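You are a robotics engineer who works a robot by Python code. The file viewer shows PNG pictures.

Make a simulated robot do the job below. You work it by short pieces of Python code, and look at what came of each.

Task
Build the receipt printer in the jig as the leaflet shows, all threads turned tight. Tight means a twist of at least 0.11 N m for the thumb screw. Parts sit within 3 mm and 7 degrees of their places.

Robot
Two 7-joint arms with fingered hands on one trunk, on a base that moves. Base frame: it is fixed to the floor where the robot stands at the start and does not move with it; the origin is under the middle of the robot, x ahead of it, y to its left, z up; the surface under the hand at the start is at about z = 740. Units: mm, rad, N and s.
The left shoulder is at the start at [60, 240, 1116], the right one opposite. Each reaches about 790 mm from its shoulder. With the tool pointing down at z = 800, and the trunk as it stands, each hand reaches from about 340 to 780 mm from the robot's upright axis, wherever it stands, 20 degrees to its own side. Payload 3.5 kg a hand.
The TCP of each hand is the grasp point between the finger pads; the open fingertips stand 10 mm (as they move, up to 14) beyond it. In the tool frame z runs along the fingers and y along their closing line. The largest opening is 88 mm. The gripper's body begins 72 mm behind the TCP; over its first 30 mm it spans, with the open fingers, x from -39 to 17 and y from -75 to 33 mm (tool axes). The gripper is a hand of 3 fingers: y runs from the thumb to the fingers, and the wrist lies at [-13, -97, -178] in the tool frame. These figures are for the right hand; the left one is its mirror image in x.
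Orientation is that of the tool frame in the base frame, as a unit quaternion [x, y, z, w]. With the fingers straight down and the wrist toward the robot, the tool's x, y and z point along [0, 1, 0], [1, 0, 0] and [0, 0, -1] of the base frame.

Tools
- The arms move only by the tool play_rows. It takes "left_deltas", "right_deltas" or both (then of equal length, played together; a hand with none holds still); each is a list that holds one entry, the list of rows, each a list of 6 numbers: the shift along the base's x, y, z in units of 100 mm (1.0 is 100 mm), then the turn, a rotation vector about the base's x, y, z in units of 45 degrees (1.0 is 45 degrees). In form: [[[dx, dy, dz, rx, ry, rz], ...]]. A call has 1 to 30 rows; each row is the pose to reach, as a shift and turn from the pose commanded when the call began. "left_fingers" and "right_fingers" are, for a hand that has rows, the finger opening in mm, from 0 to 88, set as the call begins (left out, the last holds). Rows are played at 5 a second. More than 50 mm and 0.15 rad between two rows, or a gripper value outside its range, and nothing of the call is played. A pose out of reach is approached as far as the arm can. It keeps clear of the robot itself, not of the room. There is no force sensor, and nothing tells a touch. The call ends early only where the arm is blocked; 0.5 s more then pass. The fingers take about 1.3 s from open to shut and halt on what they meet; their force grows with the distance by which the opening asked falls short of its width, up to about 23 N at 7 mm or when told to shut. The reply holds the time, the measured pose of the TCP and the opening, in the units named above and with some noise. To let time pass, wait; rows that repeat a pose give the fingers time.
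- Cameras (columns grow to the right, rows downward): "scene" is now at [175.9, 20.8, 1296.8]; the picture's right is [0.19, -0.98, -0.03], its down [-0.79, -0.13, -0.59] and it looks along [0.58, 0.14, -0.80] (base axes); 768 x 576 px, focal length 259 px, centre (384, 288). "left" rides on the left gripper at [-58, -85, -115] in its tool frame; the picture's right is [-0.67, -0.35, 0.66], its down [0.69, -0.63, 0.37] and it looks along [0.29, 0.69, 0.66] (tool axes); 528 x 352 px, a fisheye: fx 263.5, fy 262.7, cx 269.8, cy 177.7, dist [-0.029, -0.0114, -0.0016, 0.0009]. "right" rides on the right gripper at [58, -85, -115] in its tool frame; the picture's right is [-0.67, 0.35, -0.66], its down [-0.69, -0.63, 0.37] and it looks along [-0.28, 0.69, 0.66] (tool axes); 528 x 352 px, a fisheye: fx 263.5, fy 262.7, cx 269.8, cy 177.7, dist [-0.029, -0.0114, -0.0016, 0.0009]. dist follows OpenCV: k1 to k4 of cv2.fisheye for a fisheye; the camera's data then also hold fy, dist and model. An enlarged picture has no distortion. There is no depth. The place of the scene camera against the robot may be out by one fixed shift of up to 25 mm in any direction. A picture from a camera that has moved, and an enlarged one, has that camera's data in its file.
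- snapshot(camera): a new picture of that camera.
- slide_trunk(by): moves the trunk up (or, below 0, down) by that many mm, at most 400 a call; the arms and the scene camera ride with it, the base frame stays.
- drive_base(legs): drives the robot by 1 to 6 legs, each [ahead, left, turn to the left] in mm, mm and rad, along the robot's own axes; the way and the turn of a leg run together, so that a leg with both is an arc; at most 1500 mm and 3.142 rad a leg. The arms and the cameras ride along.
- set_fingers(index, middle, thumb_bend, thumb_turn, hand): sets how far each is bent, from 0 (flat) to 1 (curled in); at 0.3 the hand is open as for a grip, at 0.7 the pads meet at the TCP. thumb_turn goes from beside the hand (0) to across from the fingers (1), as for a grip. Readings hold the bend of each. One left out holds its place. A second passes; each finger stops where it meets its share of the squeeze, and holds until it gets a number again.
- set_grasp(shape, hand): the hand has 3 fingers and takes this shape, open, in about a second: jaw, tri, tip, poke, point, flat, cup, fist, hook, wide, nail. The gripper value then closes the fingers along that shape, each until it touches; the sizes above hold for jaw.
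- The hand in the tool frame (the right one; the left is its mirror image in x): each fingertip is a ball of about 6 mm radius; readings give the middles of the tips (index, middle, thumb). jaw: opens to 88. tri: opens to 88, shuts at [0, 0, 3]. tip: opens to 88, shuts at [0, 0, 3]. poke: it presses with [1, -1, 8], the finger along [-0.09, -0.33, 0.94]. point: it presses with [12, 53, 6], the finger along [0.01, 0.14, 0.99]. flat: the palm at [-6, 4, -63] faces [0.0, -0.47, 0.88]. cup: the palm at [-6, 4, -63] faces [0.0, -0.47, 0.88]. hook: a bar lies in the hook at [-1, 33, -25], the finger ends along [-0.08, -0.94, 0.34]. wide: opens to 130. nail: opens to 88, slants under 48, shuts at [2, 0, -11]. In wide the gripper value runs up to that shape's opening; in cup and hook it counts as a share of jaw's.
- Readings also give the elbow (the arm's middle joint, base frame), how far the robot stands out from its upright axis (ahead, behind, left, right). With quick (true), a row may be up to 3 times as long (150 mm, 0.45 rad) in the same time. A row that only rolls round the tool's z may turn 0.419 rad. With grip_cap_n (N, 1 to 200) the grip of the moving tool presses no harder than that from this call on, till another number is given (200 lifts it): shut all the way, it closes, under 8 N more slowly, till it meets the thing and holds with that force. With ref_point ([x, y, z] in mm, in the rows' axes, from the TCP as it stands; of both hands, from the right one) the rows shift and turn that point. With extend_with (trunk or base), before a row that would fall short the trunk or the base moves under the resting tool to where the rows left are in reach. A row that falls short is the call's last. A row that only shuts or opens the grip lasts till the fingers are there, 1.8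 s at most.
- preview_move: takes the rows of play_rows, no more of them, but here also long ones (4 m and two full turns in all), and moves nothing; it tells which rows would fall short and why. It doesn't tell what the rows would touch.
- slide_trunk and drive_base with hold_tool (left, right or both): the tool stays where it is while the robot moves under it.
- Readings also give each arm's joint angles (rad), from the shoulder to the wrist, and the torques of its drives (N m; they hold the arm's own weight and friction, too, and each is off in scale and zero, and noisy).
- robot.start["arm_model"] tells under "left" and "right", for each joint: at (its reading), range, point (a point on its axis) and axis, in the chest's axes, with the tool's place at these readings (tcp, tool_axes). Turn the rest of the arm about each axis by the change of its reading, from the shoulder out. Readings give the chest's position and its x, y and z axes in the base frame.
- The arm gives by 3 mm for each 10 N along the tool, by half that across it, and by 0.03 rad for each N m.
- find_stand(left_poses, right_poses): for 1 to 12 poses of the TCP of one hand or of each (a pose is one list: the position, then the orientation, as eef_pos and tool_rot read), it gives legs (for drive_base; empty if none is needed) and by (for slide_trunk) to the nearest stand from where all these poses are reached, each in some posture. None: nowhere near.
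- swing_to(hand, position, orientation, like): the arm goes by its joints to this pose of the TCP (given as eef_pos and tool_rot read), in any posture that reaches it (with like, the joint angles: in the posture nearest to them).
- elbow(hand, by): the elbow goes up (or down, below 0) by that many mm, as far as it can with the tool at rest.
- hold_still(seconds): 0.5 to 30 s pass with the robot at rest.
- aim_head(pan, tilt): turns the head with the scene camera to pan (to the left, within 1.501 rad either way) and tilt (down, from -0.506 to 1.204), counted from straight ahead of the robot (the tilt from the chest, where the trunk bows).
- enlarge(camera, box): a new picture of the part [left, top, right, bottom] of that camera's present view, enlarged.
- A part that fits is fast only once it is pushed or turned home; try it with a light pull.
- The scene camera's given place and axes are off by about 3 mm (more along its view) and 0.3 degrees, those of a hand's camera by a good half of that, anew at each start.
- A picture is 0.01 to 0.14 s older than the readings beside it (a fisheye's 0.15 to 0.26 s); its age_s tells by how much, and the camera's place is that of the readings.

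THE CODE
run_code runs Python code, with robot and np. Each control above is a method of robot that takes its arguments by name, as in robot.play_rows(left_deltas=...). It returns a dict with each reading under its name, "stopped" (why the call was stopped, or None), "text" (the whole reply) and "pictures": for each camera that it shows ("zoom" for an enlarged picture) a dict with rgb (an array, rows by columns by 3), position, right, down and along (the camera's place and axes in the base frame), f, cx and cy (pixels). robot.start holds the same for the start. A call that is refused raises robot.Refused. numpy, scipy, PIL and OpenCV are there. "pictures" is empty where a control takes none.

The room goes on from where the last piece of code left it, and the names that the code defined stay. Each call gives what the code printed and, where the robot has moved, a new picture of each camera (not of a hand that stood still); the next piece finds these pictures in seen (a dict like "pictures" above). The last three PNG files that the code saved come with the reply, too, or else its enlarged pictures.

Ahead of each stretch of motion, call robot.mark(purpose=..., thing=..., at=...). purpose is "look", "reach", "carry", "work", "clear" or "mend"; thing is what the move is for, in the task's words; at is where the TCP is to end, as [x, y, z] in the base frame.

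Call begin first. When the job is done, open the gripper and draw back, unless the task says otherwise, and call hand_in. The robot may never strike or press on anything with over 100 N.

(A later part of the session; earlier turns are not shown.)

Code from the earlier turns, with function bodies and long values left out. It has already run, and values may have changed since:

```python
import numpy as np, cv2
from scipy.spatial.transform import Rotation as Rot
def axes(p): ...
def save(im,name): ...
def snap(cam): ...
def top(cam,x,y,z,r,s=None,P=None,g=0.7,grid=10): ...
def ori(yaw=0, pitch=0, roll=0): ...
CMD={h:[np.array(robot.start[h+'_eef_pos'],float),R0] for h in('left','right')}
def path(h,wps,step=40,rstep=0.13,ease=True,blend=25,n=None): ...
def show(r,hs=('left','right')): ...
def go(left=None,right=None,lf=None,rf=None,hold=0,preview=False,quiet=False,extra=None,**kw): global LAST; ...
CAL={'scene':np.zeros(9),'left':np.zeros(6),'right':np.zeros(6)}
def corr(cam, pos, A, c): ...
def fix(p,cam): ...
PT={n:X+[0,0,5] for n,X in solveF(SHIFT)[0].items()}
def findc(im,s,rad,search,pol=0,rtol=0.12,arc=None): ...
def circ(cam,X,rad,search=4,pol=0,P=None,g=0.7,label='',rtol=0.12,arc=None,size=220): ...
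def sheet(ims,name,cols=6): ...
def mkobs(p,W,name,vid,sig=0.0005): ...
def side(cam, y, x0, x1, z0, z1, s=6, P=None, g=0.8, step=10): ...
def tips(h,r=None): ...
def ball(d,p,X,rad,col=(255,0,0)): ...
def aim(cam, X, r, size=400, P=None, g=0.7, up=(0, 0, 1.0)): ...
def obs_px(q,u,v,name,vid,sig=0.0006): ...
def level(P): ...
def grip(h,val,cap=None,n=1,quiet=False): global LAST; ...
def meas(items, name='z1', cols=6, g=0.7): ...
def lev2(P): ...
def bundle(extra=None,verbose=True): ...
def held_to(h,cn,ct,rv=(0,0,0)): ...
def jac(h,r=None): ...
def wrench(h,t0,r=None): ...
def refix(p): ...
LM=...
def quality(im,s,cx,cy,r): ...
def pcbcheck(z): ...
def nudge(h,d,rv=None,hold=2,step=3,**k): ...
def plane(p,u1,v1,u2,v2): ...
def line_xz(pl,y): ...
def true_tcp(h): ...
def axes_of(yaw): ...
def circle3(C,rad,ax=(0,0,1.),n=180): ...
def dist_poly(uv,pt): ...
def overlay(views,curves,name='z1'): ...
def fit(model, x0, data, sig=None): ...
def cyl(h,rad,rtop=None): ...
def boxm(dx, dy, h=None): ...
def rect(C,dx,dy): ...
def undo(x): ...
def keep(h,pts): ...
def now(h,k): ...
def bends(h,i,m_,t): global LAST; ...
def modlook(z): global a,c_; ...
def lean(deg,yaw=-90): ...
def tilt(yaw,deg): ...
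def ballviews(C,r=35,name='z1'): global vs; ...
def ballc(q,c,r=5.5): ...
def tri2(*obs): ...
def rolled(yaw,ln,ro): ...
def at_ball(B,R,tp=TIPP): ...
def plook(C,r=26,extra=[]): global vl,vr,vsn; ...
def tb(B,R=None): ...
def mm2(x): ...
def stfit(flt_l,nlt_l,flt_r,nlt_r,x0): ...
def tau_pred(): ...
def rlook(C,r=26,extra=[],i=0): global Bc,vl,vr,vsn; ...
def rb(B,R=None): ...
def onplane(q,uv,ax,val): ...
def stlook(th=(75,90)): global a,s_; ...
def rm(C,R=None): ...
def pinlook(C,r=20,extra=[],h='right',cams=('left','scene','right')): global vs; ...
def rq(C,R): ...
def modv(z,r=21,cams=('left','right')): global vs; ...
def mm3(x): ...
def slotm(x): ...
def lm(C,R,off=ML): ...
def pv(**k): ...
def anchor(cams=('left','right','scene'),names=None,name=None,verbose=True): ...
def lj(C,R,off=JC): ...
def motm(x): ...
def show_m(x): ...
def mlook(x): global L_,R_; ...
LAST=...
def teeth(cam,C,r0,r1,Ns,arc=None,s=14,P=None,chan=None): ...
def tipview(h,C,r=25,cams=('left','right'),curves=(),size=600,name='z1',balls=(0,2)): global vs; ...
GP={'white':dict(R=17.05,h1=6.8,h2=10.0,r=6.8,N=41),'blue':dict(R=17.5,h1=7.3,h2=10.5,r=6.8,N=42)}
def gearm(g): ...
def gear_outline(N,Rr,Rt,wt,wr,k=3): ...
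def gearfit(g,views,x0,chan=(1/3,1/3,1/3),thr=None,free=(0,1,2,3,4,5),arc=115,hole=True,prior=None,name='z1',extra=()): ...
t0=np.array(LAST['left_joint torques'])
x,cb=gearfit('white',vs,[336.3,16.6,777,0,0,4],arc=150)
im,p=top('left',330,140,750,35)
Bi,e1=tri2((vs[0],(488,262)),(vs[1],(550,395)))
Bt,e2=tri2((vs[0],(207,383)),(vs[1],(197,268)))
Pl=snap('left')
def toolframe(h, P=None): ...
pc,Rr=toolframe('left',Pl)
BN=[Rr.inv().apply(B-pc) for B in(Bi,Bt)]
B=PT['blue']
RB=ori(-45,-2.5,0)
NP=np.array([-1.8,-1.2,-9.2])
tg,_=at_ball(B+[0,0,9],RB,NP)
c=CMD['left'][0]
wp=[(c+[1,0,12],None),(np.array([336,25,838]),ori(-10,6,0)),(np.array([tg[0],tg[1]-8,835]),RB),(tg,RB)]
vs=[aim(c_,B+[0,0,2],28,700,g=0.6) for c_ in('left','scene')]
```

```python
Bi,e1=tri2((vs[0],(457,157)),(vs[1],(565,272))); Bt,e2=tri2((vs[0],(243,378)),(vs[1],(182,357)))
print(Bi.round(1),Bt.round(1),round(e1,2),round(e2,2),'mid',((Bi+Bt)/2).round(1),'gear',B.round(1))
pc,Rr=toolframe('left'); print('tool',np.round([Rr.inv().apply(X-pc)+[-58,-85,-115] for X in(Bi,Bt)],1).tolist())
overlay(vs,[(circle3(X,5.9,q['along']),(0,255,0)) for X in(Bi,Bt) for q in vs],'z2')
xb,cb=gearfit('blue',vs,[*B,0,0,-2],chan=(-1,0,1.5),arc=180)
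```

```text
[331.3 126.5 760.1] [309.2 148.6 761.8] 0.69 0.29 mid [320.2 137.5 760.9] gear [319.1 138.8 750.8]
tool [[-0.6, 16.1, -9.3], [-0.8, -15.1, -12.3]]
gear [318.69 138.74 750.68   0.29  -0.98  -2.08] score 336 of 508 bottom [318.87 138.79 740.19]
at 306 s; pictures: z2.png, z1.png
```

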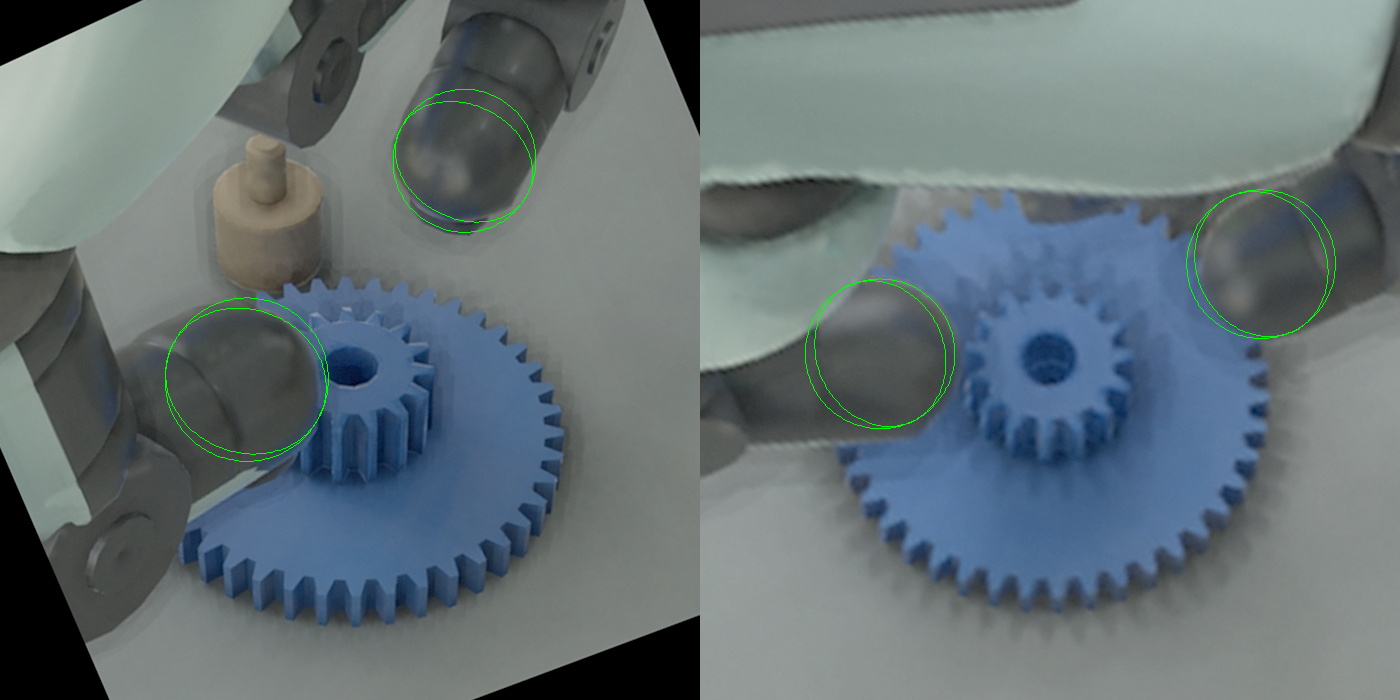

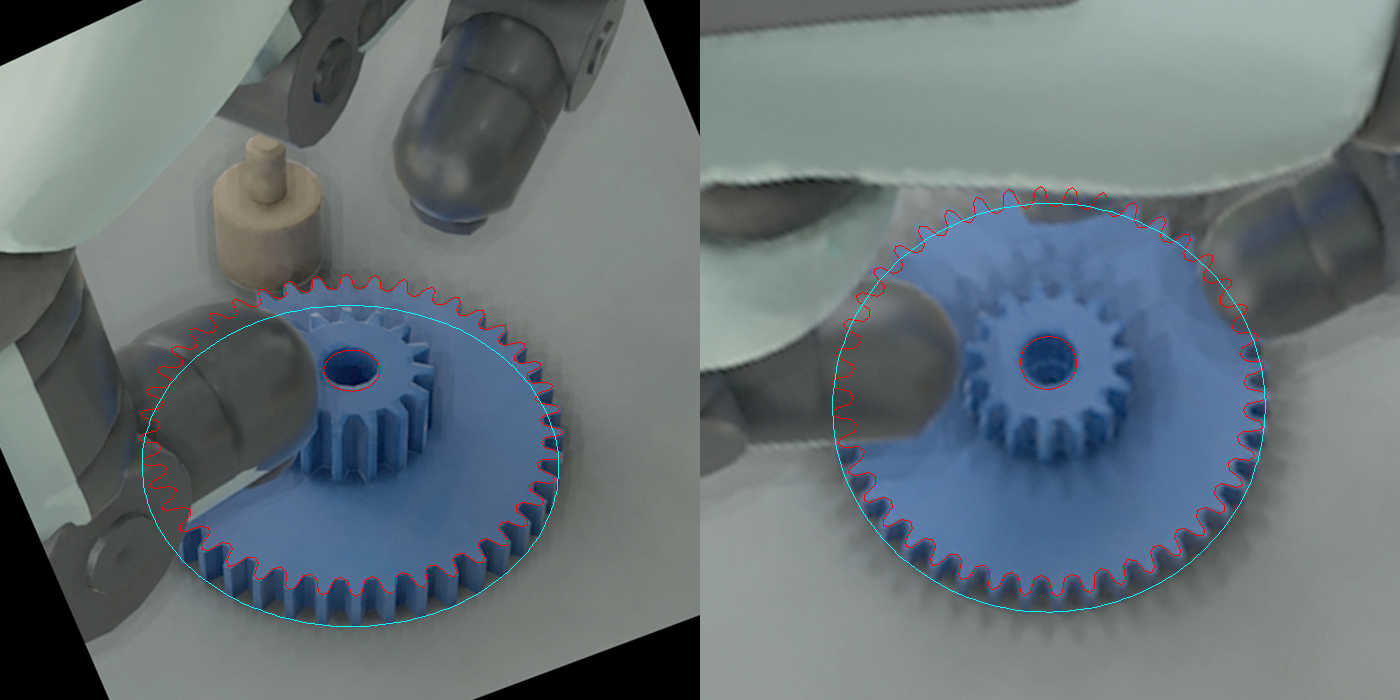

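```python
LM.pop('blue',None); GP['blue'].update(R=17.7,h1=6.7,h2=10.6)
t0=np.array(LAST['left_joint torques']); c=CMD['left'][0].copy()
go(left=[(c+[-1.1,1.2,-4],None),(c+[-1.1,1.2,-11.8],None)],lf=15.8,step=4,blend=2,hold=2); print(wrench('left',t0))
anchor(verbose=False)
vs=[aim(c_,B+[0,0,-1],24,700,g=0.6) for c_ in('left','scene')]
save(np.hstack([q['rgb'] for q in vs]),'z1')
```

```text
left t 307.8 pos [320.3 139.8 739.3] err [-0.1 -0.4  0.5] rot err [-0.04  0.15 -0.08] open 16.5 tips [[-2.8, 13.8, -9.8], [7.5, -3.0, -40.7], [-2.5, -14.1, -12.0]]
(array([ 0.56, -0.8 ,  3.07,  0.06,  0.02,  0.02]), array([ 0.5, -0.6,  3. ]))
at 308 s; pictures: scene, left, z1.png
```

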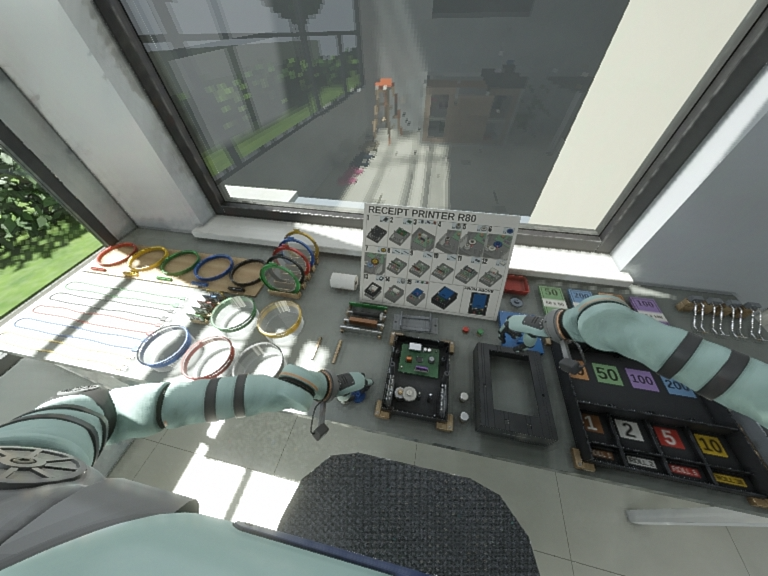

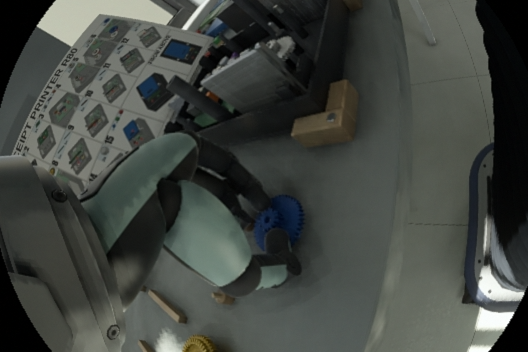

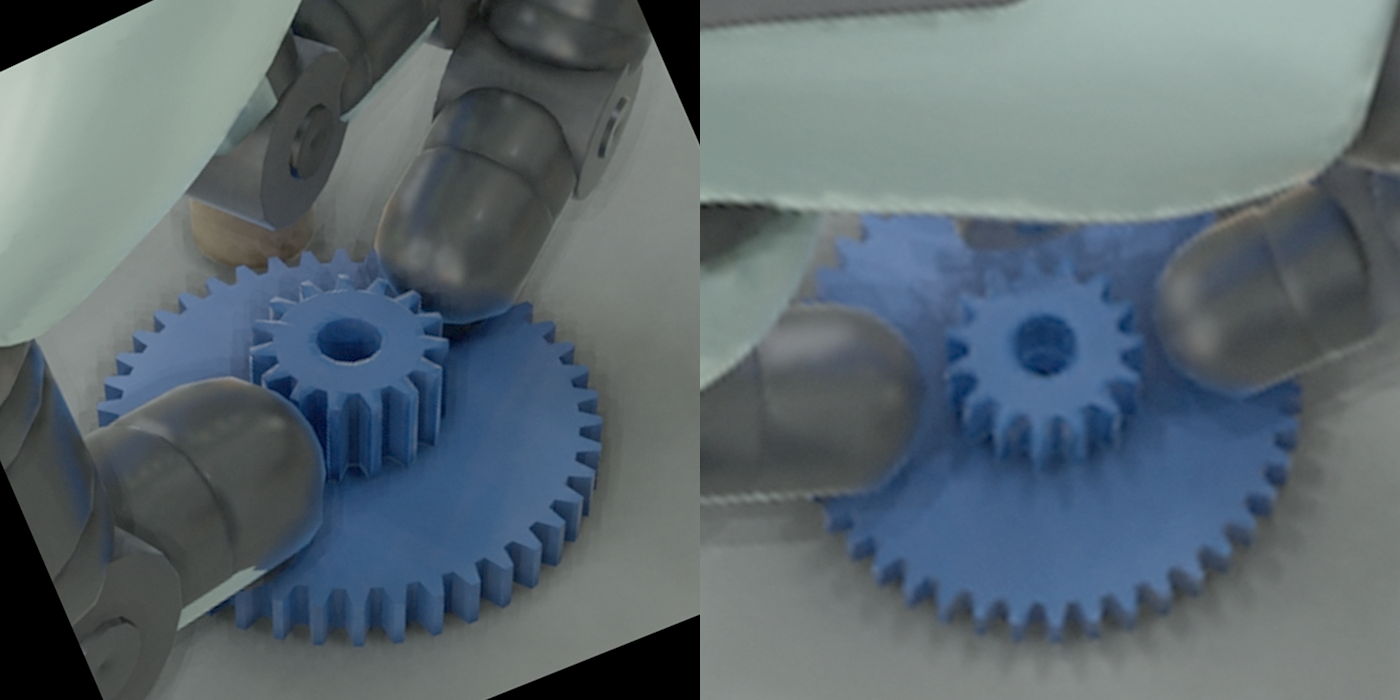

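```python
grip('left',0,cap=3); print(wrench('left',t0))
anchor(verbose=False)
vs=[aim(c_,B+[0,0,-1],24,700,g=0.6) for c_ in('left','scene')]
xb,cb=gearfit('blue',vs,[*B,0,0,-2],chan=(-1,0,1.5),arc=150)
```

```text
left t 308.5 pos [320.5 139.9 739.6] err [ 0.1 -0.3  0.8] rot err [-0.15  0.11  0.02] open 7.8 tips [[-3.3, 7.9, -10.1], [7.5, -3.0, -40.7], [-2.0, -11.8, -11.1]]
(array([ 0.86, -1.67,  2.81,  0.18, -0.12,  0.13]), array([ 1.3, -0.9,  2.8]))
gear [316.08 139.41 751.11   2.43 -13.02  -0.17] score 126 of 311 bottom [318.47 139.86 740.79]
at 309 s; pictures: scene, left, z1.png
```

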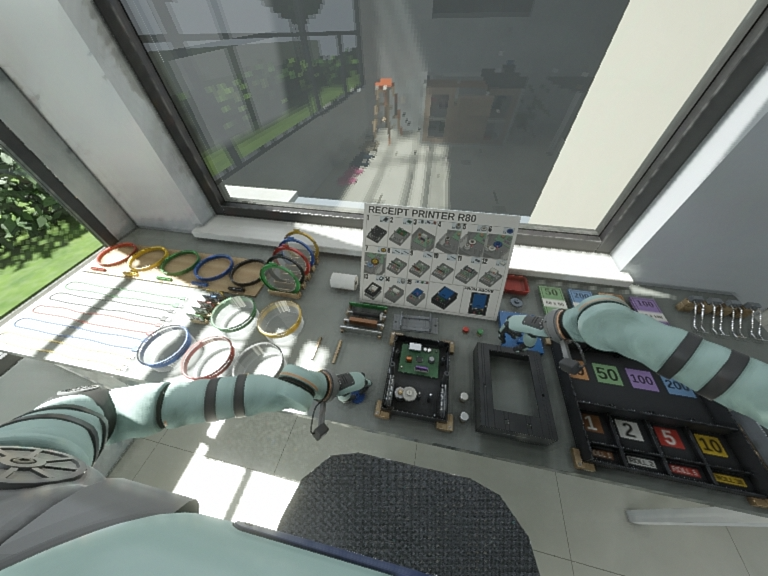

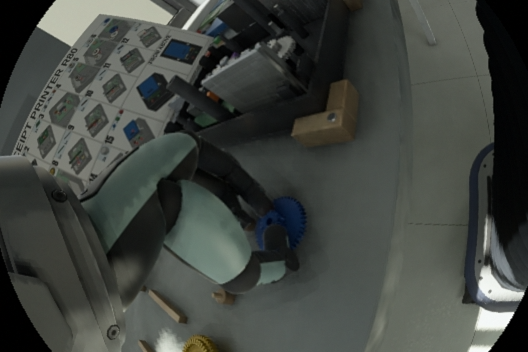

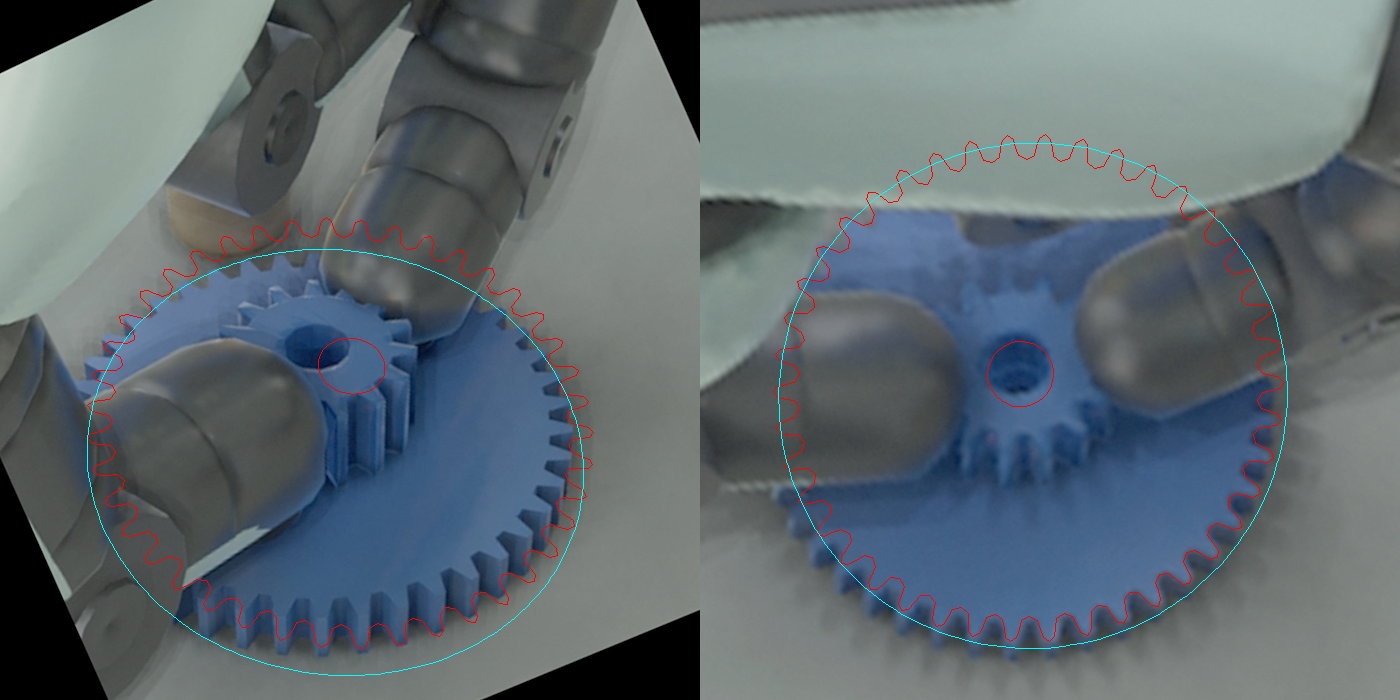

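```python
Hc,e=tri2((vs[0],(318,346)),(vs[1],(320,368))); print(Hc.round(2),e)
xb,cb=gearfit('blue',vs,[*Hc,0,0,-2],chan=(-1,0,1.5),arc=150,name='z2')
ims=[]
for cam in('scene','right'):
    im,N,phw=teeth(cam,[336.15,16.5,777.3],5.6,6.5,range(14,18),s=30); ims.append(im)
sheet([cv2.resize(i,(400,400)) for i in ims],'z1',4)
```

```text
[316.85 140.51 751.87] 1.1094859825141559
gear [316.72 139.99 750.11   2.3   -7.6    1.58] score 132 of 326 bottom [318.12 140.42 739.61]
scene N 15 amp 26.1 tooth at 11.87 deg (pitch 24.00)
right N 15 amp 23.1 tooth at -11.67 deg (pitch 24.00)
at 309 s; pictures: z2.png, z1.png
```

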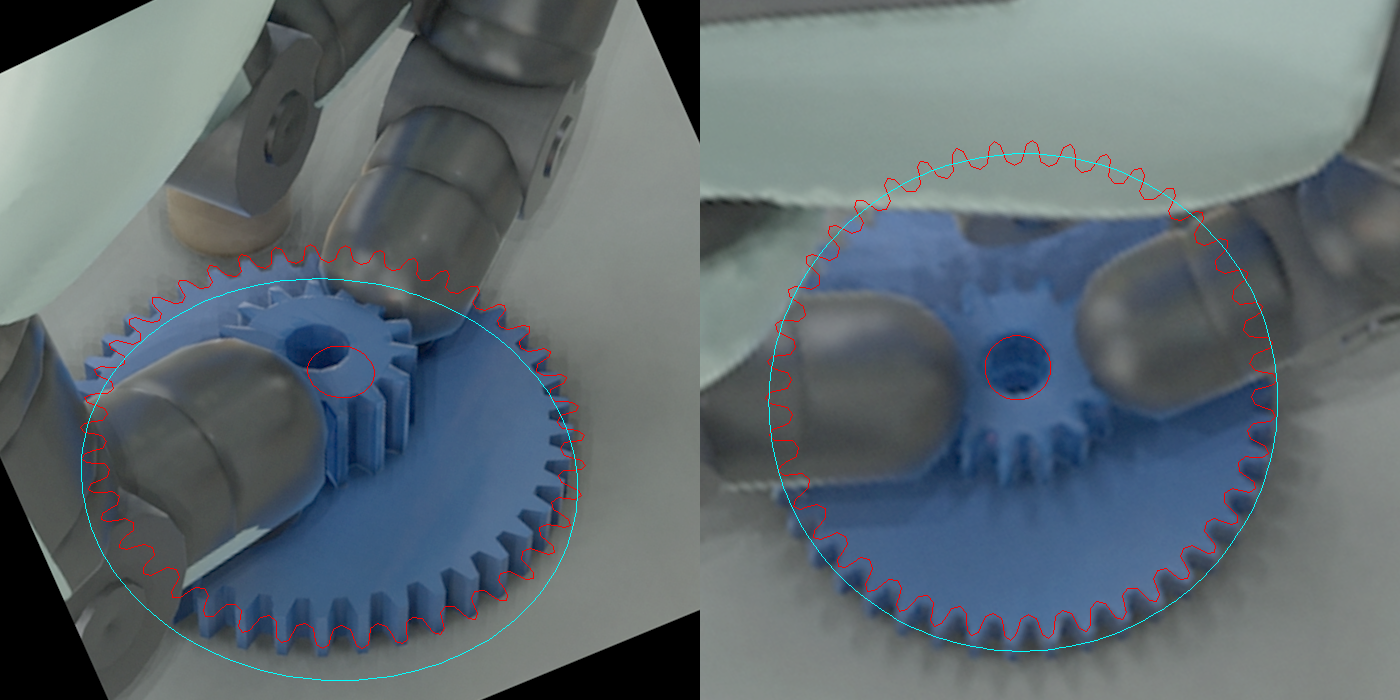

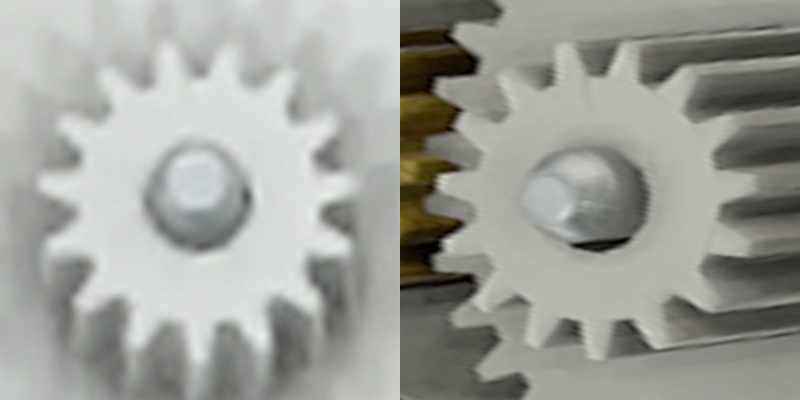

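```python
c=CMD['left'][0].copy()
p,R=held_to('left',[316.9,140.1,750.7],PT['ax2']+[0,0,18],(0,0,45))
wp=[(c+[0,0,24],None),(c+[2,-6,85],ori(-35,-2.5,0)),(np.array([p[0]-3,p[1]+40,832]),ori(-5,-2.5,0)),(p+[0,0,22],R),(p,R)]
rows=path('left',wp,step=36,blend=14); print(len(rows)); 
for a,b in rows: print((a+CMD['left'][0]*0).round(0),end=' ')
if pv(left=wp,step=36,blend=14):
    robot.mark(purpose='carry',thing='blue gear',at=list(p))
    go(left=wp,step=36,blend=14,hold=2,extra=None)
anchor()
vs=[aim(c_,PT['ax2']+[0,0,9],24,700,g=0.6) for c_ in('left','right')]
save(np.hstack([q['rgb'] for q in vs]),'z1')
```

```text
10
[320. 140. 757.] [321. 137. 791.] [323. 131. 822.] [326. 109. 826.] [329.  87. 828.] [332.  64. 830.] [335.  40. 831.] [338.   9. 819.] [339.  -4. 801.] [339.  -4. 791.] every row is in reach
left t 311.4 pos [339.7  -5.1 791.7] err [ 0.8 -1.4  0.5] rot err [0.08 0.31 0.  ] open 4.5 tips [[-3.8, 7.0, -10.3], [7.2, -3.4, -44.0], [-0.8, -11.4, -12.0]]
left anchors ['postR', 'nailFR', 'crR', 'screwA', 'screwB', 'yellow'] corr [-0.43  0.6  -0.69] [-1.8 -0.6 -1.2] res [0.07 0.06 0.07 0.03 0.06 0.02]
right anchors ['postR', 'nailBR', 'nailFR', 'crR', 'screwA', 'screwB'] corr [-0.28 -0.42  0.6 ] [ 0.5  0.5 -0.5] res [0.03 0.05 0.08 0.01 0.01 0.28]
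scene anchors ['postL', 'postR', 'nailBR', 'crR', 'screwA', 'screwB', 'yellow'] corr [ 0.07  0.11 -0.05] [ 0.1 -0.3 -0.4] res [0.1  0.06 0.13 0.08 0.03 0.08 0.02]
at 311 s; pictures: scene, left, z1.png
```

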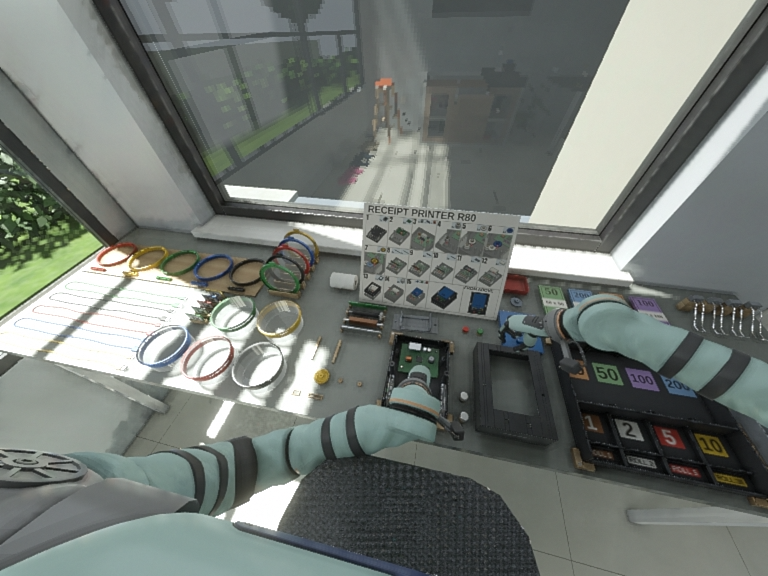

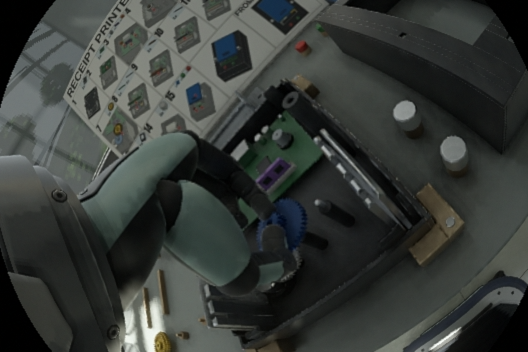

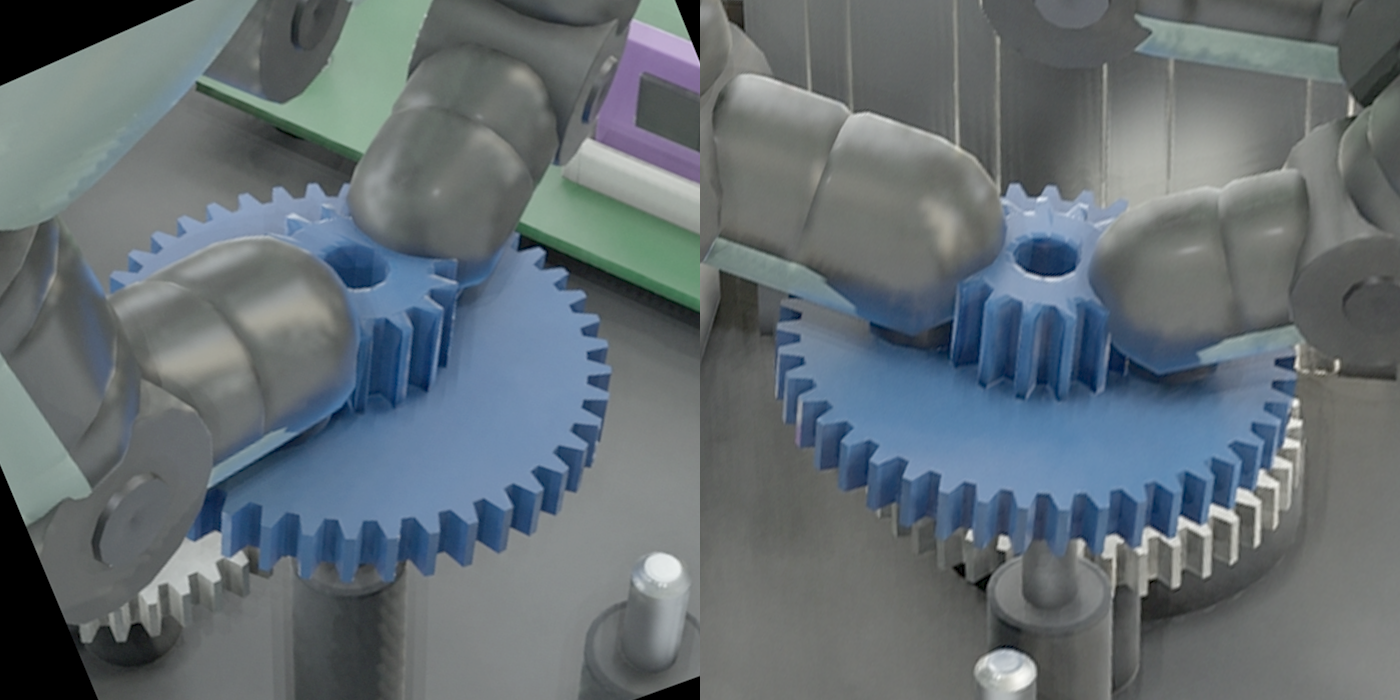

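```python
Hc,e=tri2((vs[0],(355,267)),(vs[1],(346,256))); print(Hc.round(2),e)
xb,cb=gearfit('blue',vs,[*Hc,0,2,0],chan=(-.5,0.5,1.2),arc=170,extra=[(circle3(PT['ax3'],1.2),(0,255,0))])
```

```text
[336.12  -6.93 802.37] 0.008424429334888912
gear [336.07  -7.08 802.13   1.33   4.73  -0.51] score 300 of 384 bottom [335.2   -6.83 791.57]
at 311 s; pictures: z1.png
```

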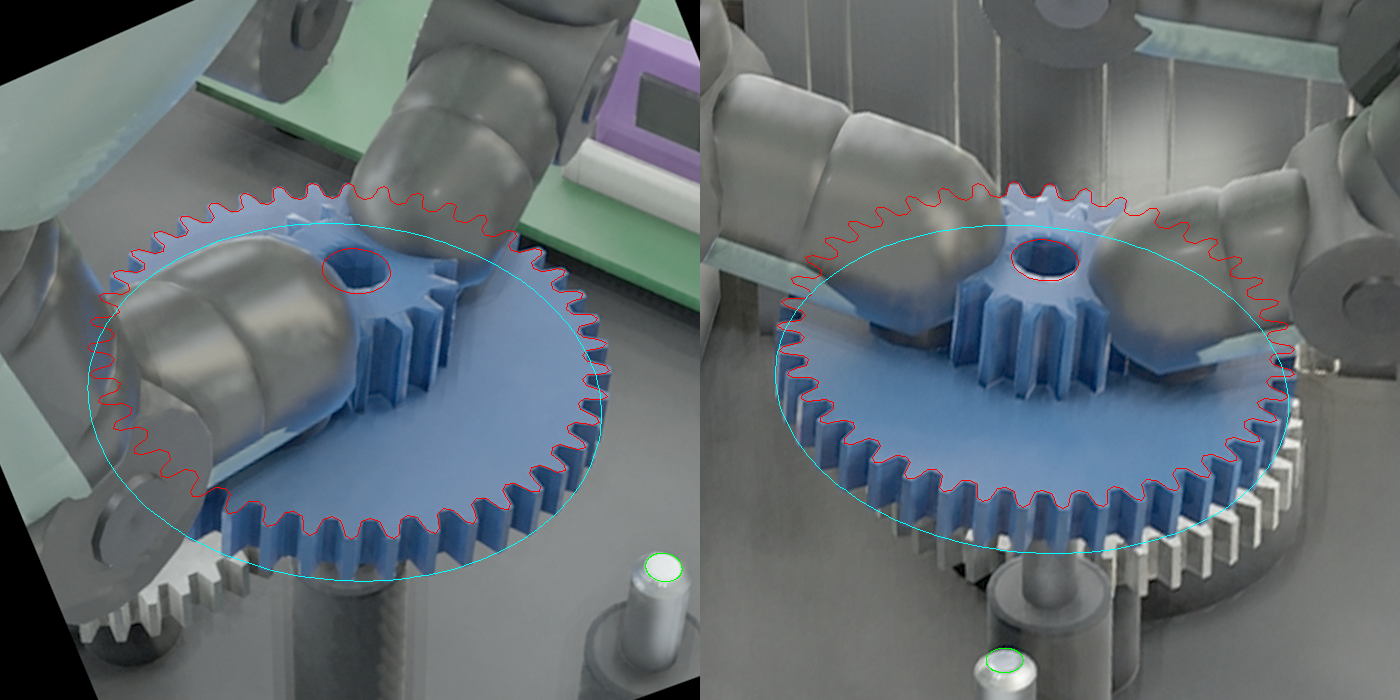

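```python
t0=np.array(LAST['left_joint torques'])
p,R=held_to('left',cb,PT['ax2']+[0,0,1.6],(-1.3,-4.5,-1.6))
go(left=[(p,R)],step=4,rstep=0.05,ease=False,hold=2)
anchor(verbose=False)
vs=[aim(c_,PT['ax2']+[0,0,6],24,700,g=0.6) for c_ in('left','right')]
xb,cb=gearfit('blue',vs,[336.3,-6.4,797.3,0,0,-2],chan=(-.5,0.5,1.2),arc=170,extra=[(circle3(PT['ax3'],1.2),(0,255,0))])
```

```text
left t 313.0 pos [339.8  -4.4 787. ] err [-0.2 -1.   0.3] rot err [-0.04 -0.06 -0.13] open 4.4 tips [[-3.8, 7.0, -10.3], [7.2, -3.4, -44.0], [-1.9, -11.9, -12.8]]
gear [336.98  -5.77 796.91  -0.02  -1.35   0.32] score 293 of 397 bottom [337.23  -5.77 786.32]
at 313 s; pictures: scene, left, z1.png
```

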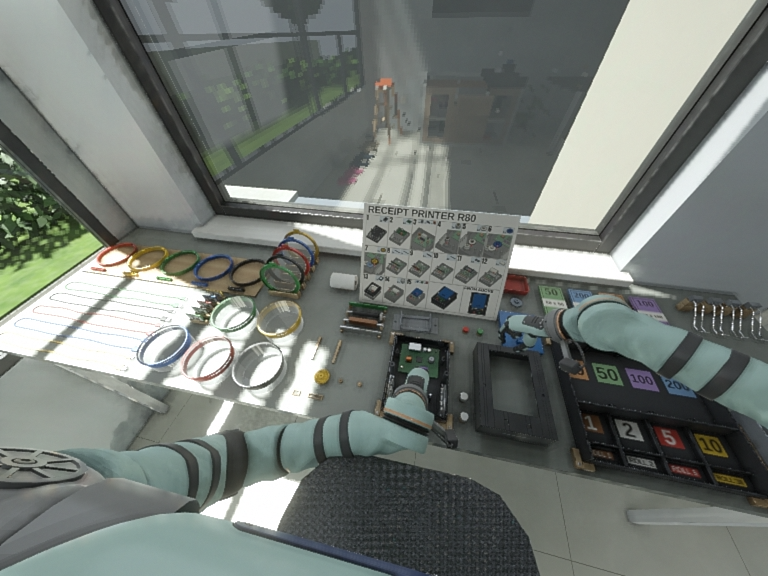

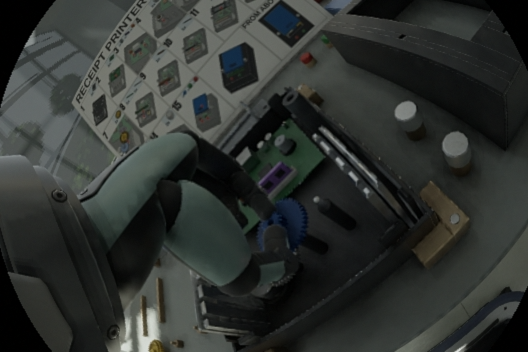

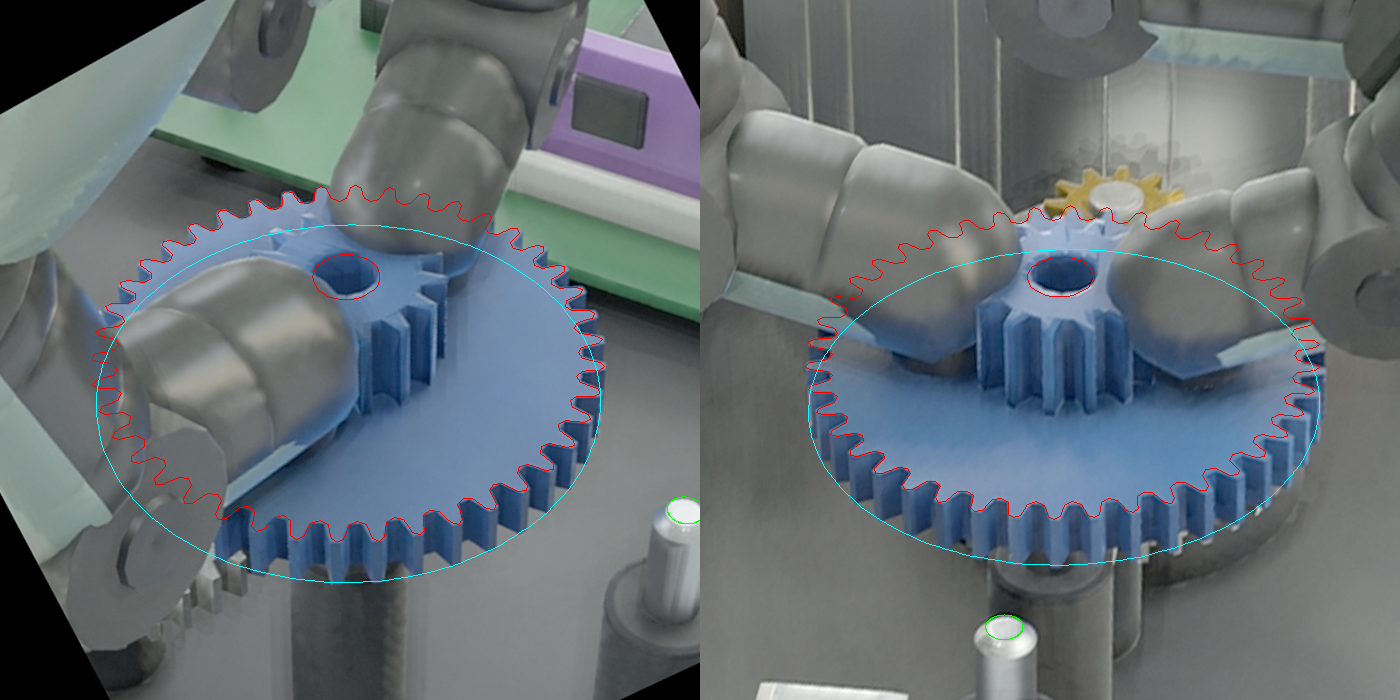

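```python
p,R=held_to('left',cb,cb+[-0.8,-0.5,-0.6],(0,1.2,-2.3))
go(left=[(p,R),(p-[0,0,7.3],R)],step=2.0,rstep=0.05,ease=False,blend=0,hold=2); print(wrench('left',t0))
anchor(verbose=False); GP['blue'].update(R=17.8)
vs=[aim(c_,PT['ax2']+[0,0,-2],24,700,g=0.6) for c_ in('left','right')]
xb,cb=gearfit('blue',vs,[336.3,-6.4,789,0,0,-2],chan=(-.5,0.5,1.2),arc=170,extra=[(circle3(PT['ax3'],1.2),(0,255,0))])
```

```text
left t 314.4 pos [341.4  -4.6 778. ] err [ 2.2 -0.6 -0.7] rot err [ 0.34 -0.08  0.22] open 4.4 tips [[-2.3, 6.1, -10.1], [7.2, -3.4, -44.0], [-1.9, -11.9, -12.8]]
(array([ 0.11, -1.29, -0.94,  0.15, -0.12,  0.03]), array([ 0.1, -0.3, -0.4]))
gear [336.13  -6.11 788.45  -1.08  -0.6   -1.29] score 310 of 386 bottom [336.24  -6.31 777.85]
at 314 s; pictures: scene, left, z1.png
```

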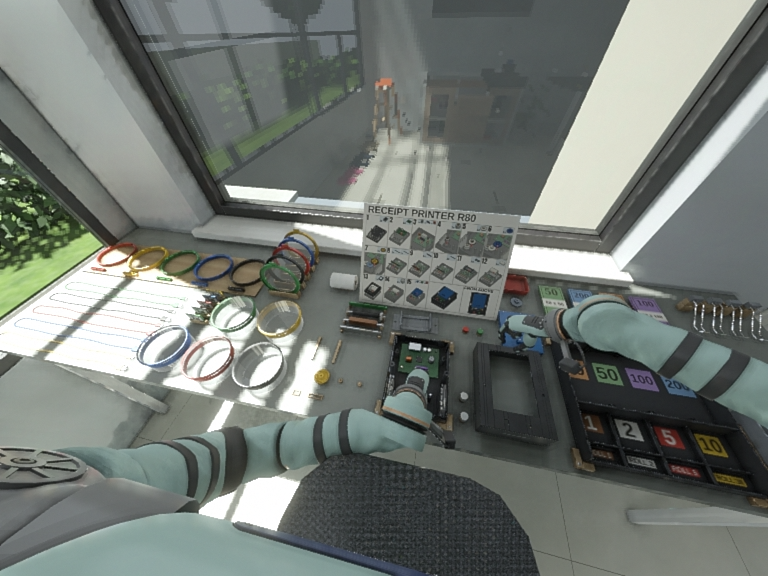

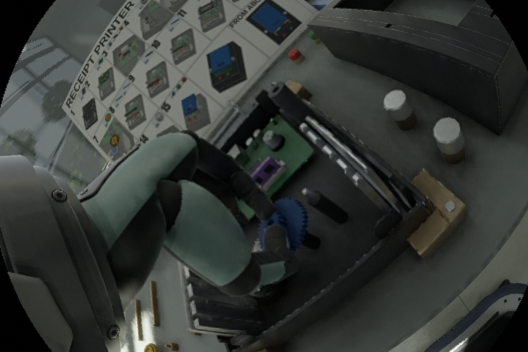

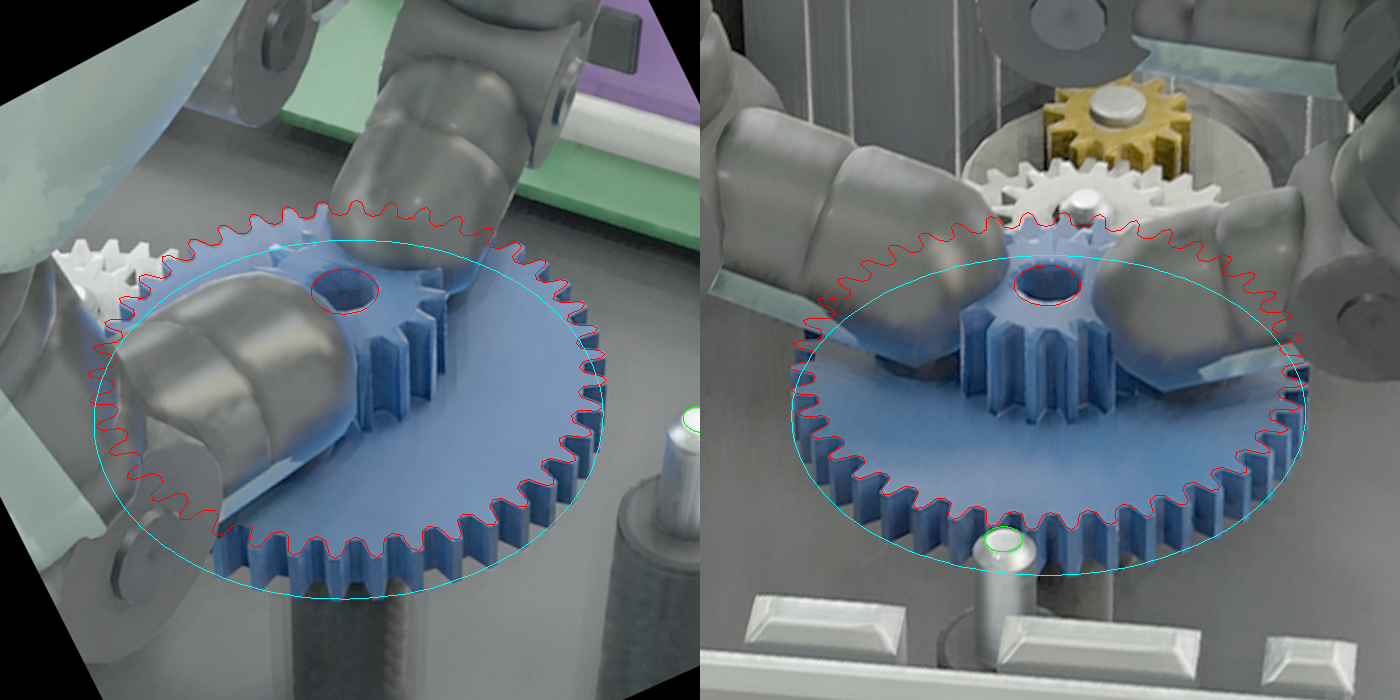

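```python
p,R=held_to('left',cb,cb+[0,0,-1.5],(0,0,-0.8))
robot.mark(purpose='work',thing='blue gear',at=list(p-[0,0,5.5]))
go(left=[(p,R),(p-[0,0,5.5],R)],step=2.0,rstep=0.05,ease=False,blend=0,hold=2); print(wrench('left',t0))
anchor(verbose=False)
vs=[aim(c_,PT['ax2']+[0,0,-7],24,700,g=0.6) for c_ in('left','right')]
xb,cb=gearfit('blue',vs,[336.3,-6.4,783.2,0,0,-2],chan=(-.5,0.5,1.2),arc=170,extra=[(circle3(PT['ax3'],1.2),(0,255,0))])
```

```text
left t 315.7 pos [338.7  -3.4 772. ] err [-0.6  0.6  0.3] rot err [ 0.06 -0.08  0.2 ] open 4.8 tips [[-3.2, 6.6, -9.5], [7.2, -3.4, -44.0], [-1.9, -11.9, -12.8]]
(array([ 0.87, -0.28,  2.04, -0.16, -0.33, -0.09]), array([ 1.8, -0.9,  2.7]))
gear [335.95  -6.19 783.23  -0.02  -1.05  -0.86] score 287 of 389 bottom [336.14  -6.2  772.63]
at 316 s; pictures: scene, left, z1.png
```

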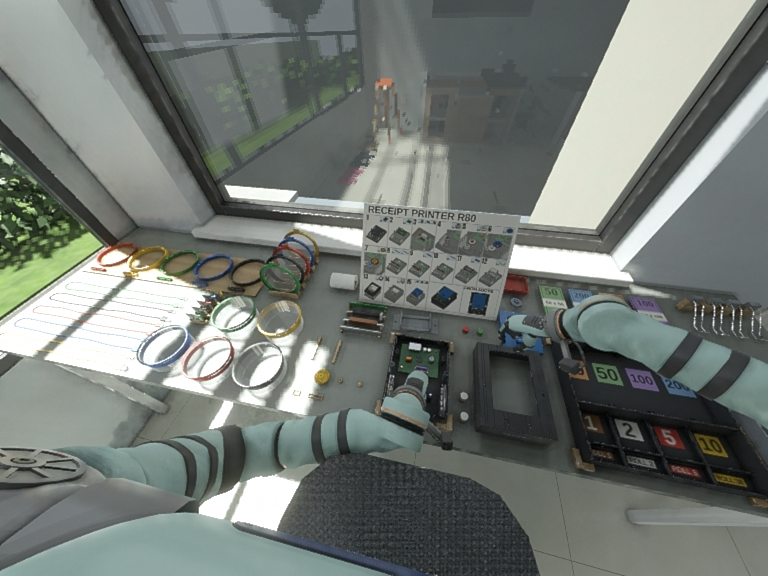

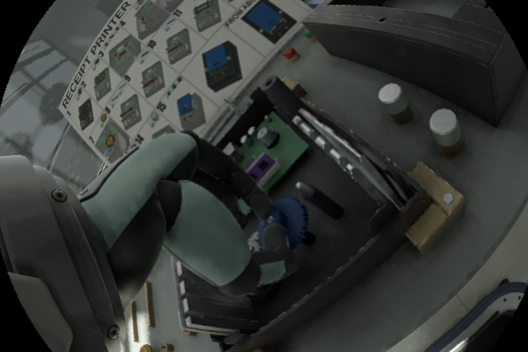

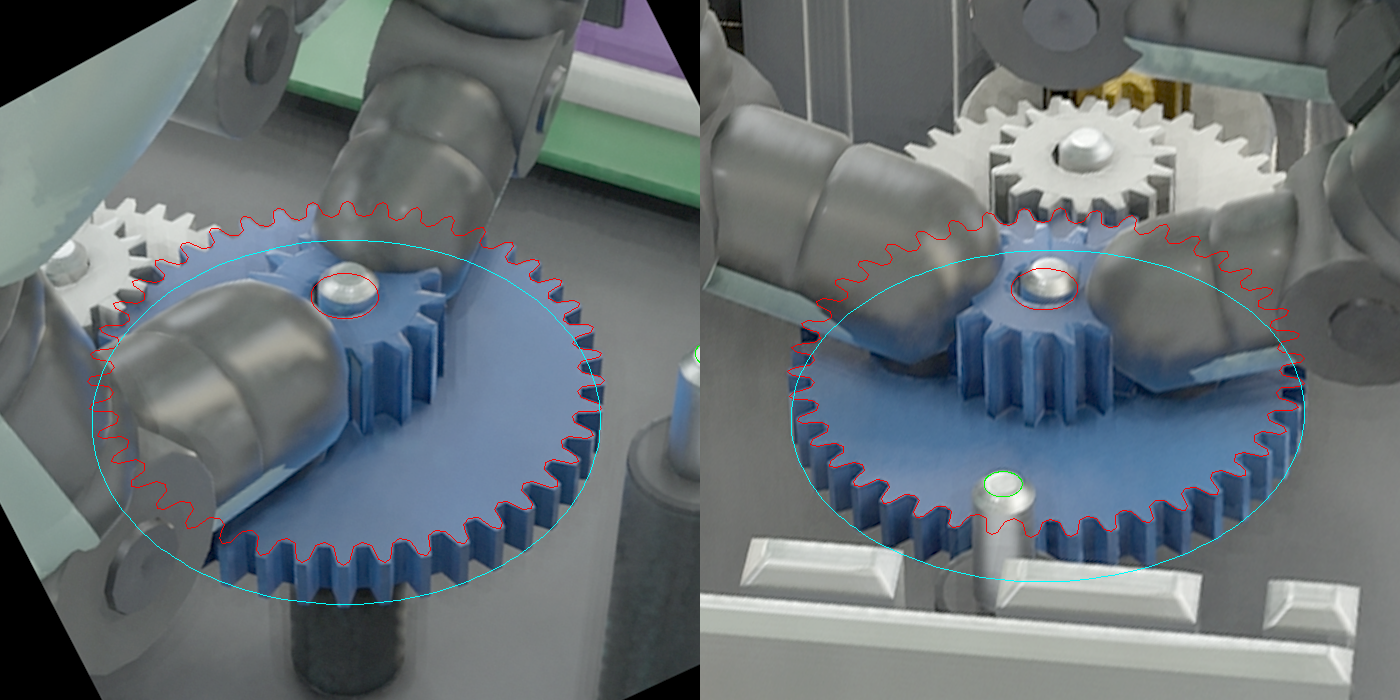

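```python
c=CMD['left'][0].copy(); Y=PT['yellow']
robot.mark(purpose='clear',thing='blue gear',at=list(c+[0,0,60]))
go(left=[(c+[0,0,1.5],None)],lf=17,n=2,ease=False)
RY=ori(0,-2,0)
wp=[(c+[0,0,22],None),(np.array([340,5,838]),ori(0,-4,0)),(np.array([345,150,838]),RY),(np.array([Y[0]-1,Y[1]-1.8,797]),RY)]
if pv(left=wp,blend=18):
    robot.mark(purpose='reach',thing='yellow gear',at=list(wp[-1][0]))
    go(left=wp,blend=18,hold=0)
    LAST=robot.set_grasp(shape='jaw',hand='left'); show(LAST,['left'])
anchor()
vs=[aim(c_,Y+[0,0,-4],28,700,g=0.8) for c_ in('left','scene')]
save(np.hstack([q['rgb'] for q in vs]),'z1')
v2=[aim(c_,[336,5,778],45,700,g=0.6) for c_ in('right','scene')]
save(np.hstack([q['rgb'] for q in v2]),'z2')
```

```text
left t 317.4 pos [338.7  -3.4 771.7] err [-0.6  0.6 -1.5] rot err [ 0.06 -0.07  0.12] open 18.4 tips [[-2.0, 13.9, -10.9], [6.7, -3.0, -41.6], [-2.1, -17.3, -12.1]]
every row is in reach
left t 320.7 pos [345.3 240.3 796.1] err [ 1.2  0.8 -0.9] rot err [-0.24 -0.03 -0.17] open 16.4 tips [[-1.6, 14.8, -9.9], [7.4, -4.0, -39.9], [-2.2, -15.3, -10.7]]
left t 321.6 pos [345.3 240.4 796.2] err [ 1.2  0.9 -0.8] rot err [-0.08 -0.03 -0.16] open 77.4 tips [[-4.9, 48.9, 2.2], [9.6, 42.2, 4.2], [-2.5, -47.3, 2.0]]
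left anchors ['yellow'] corr [-0.51 -0.88  0.27] [ 0.5 -0.3 -0. ] res [0.02]
right anchors ['postR', 'nailBR', 'nailFR', 'crR', 'screwA', 'screwB', 'nailFL'] corr [-0.34 -0.65  0.77] [0.1 0.7 2.4] res [0.05 0.05 0.08 0.03 0.05 0.03 0.13]
scene anchors ['postL', 'postR', 'nailBR', 'nailFL', 'nailFR', 'crR', 'screwA', 'screwB', 'yellow'] corr [-0.04  0.17 -0.07] [ 0.2 -0.2 -0.2] res [0.12 0.09 0.11 0.01 0.13 0.09 0.03 0.03 0.02]
at 322 s; pictures: scene, left, z1.png, z2.png
```

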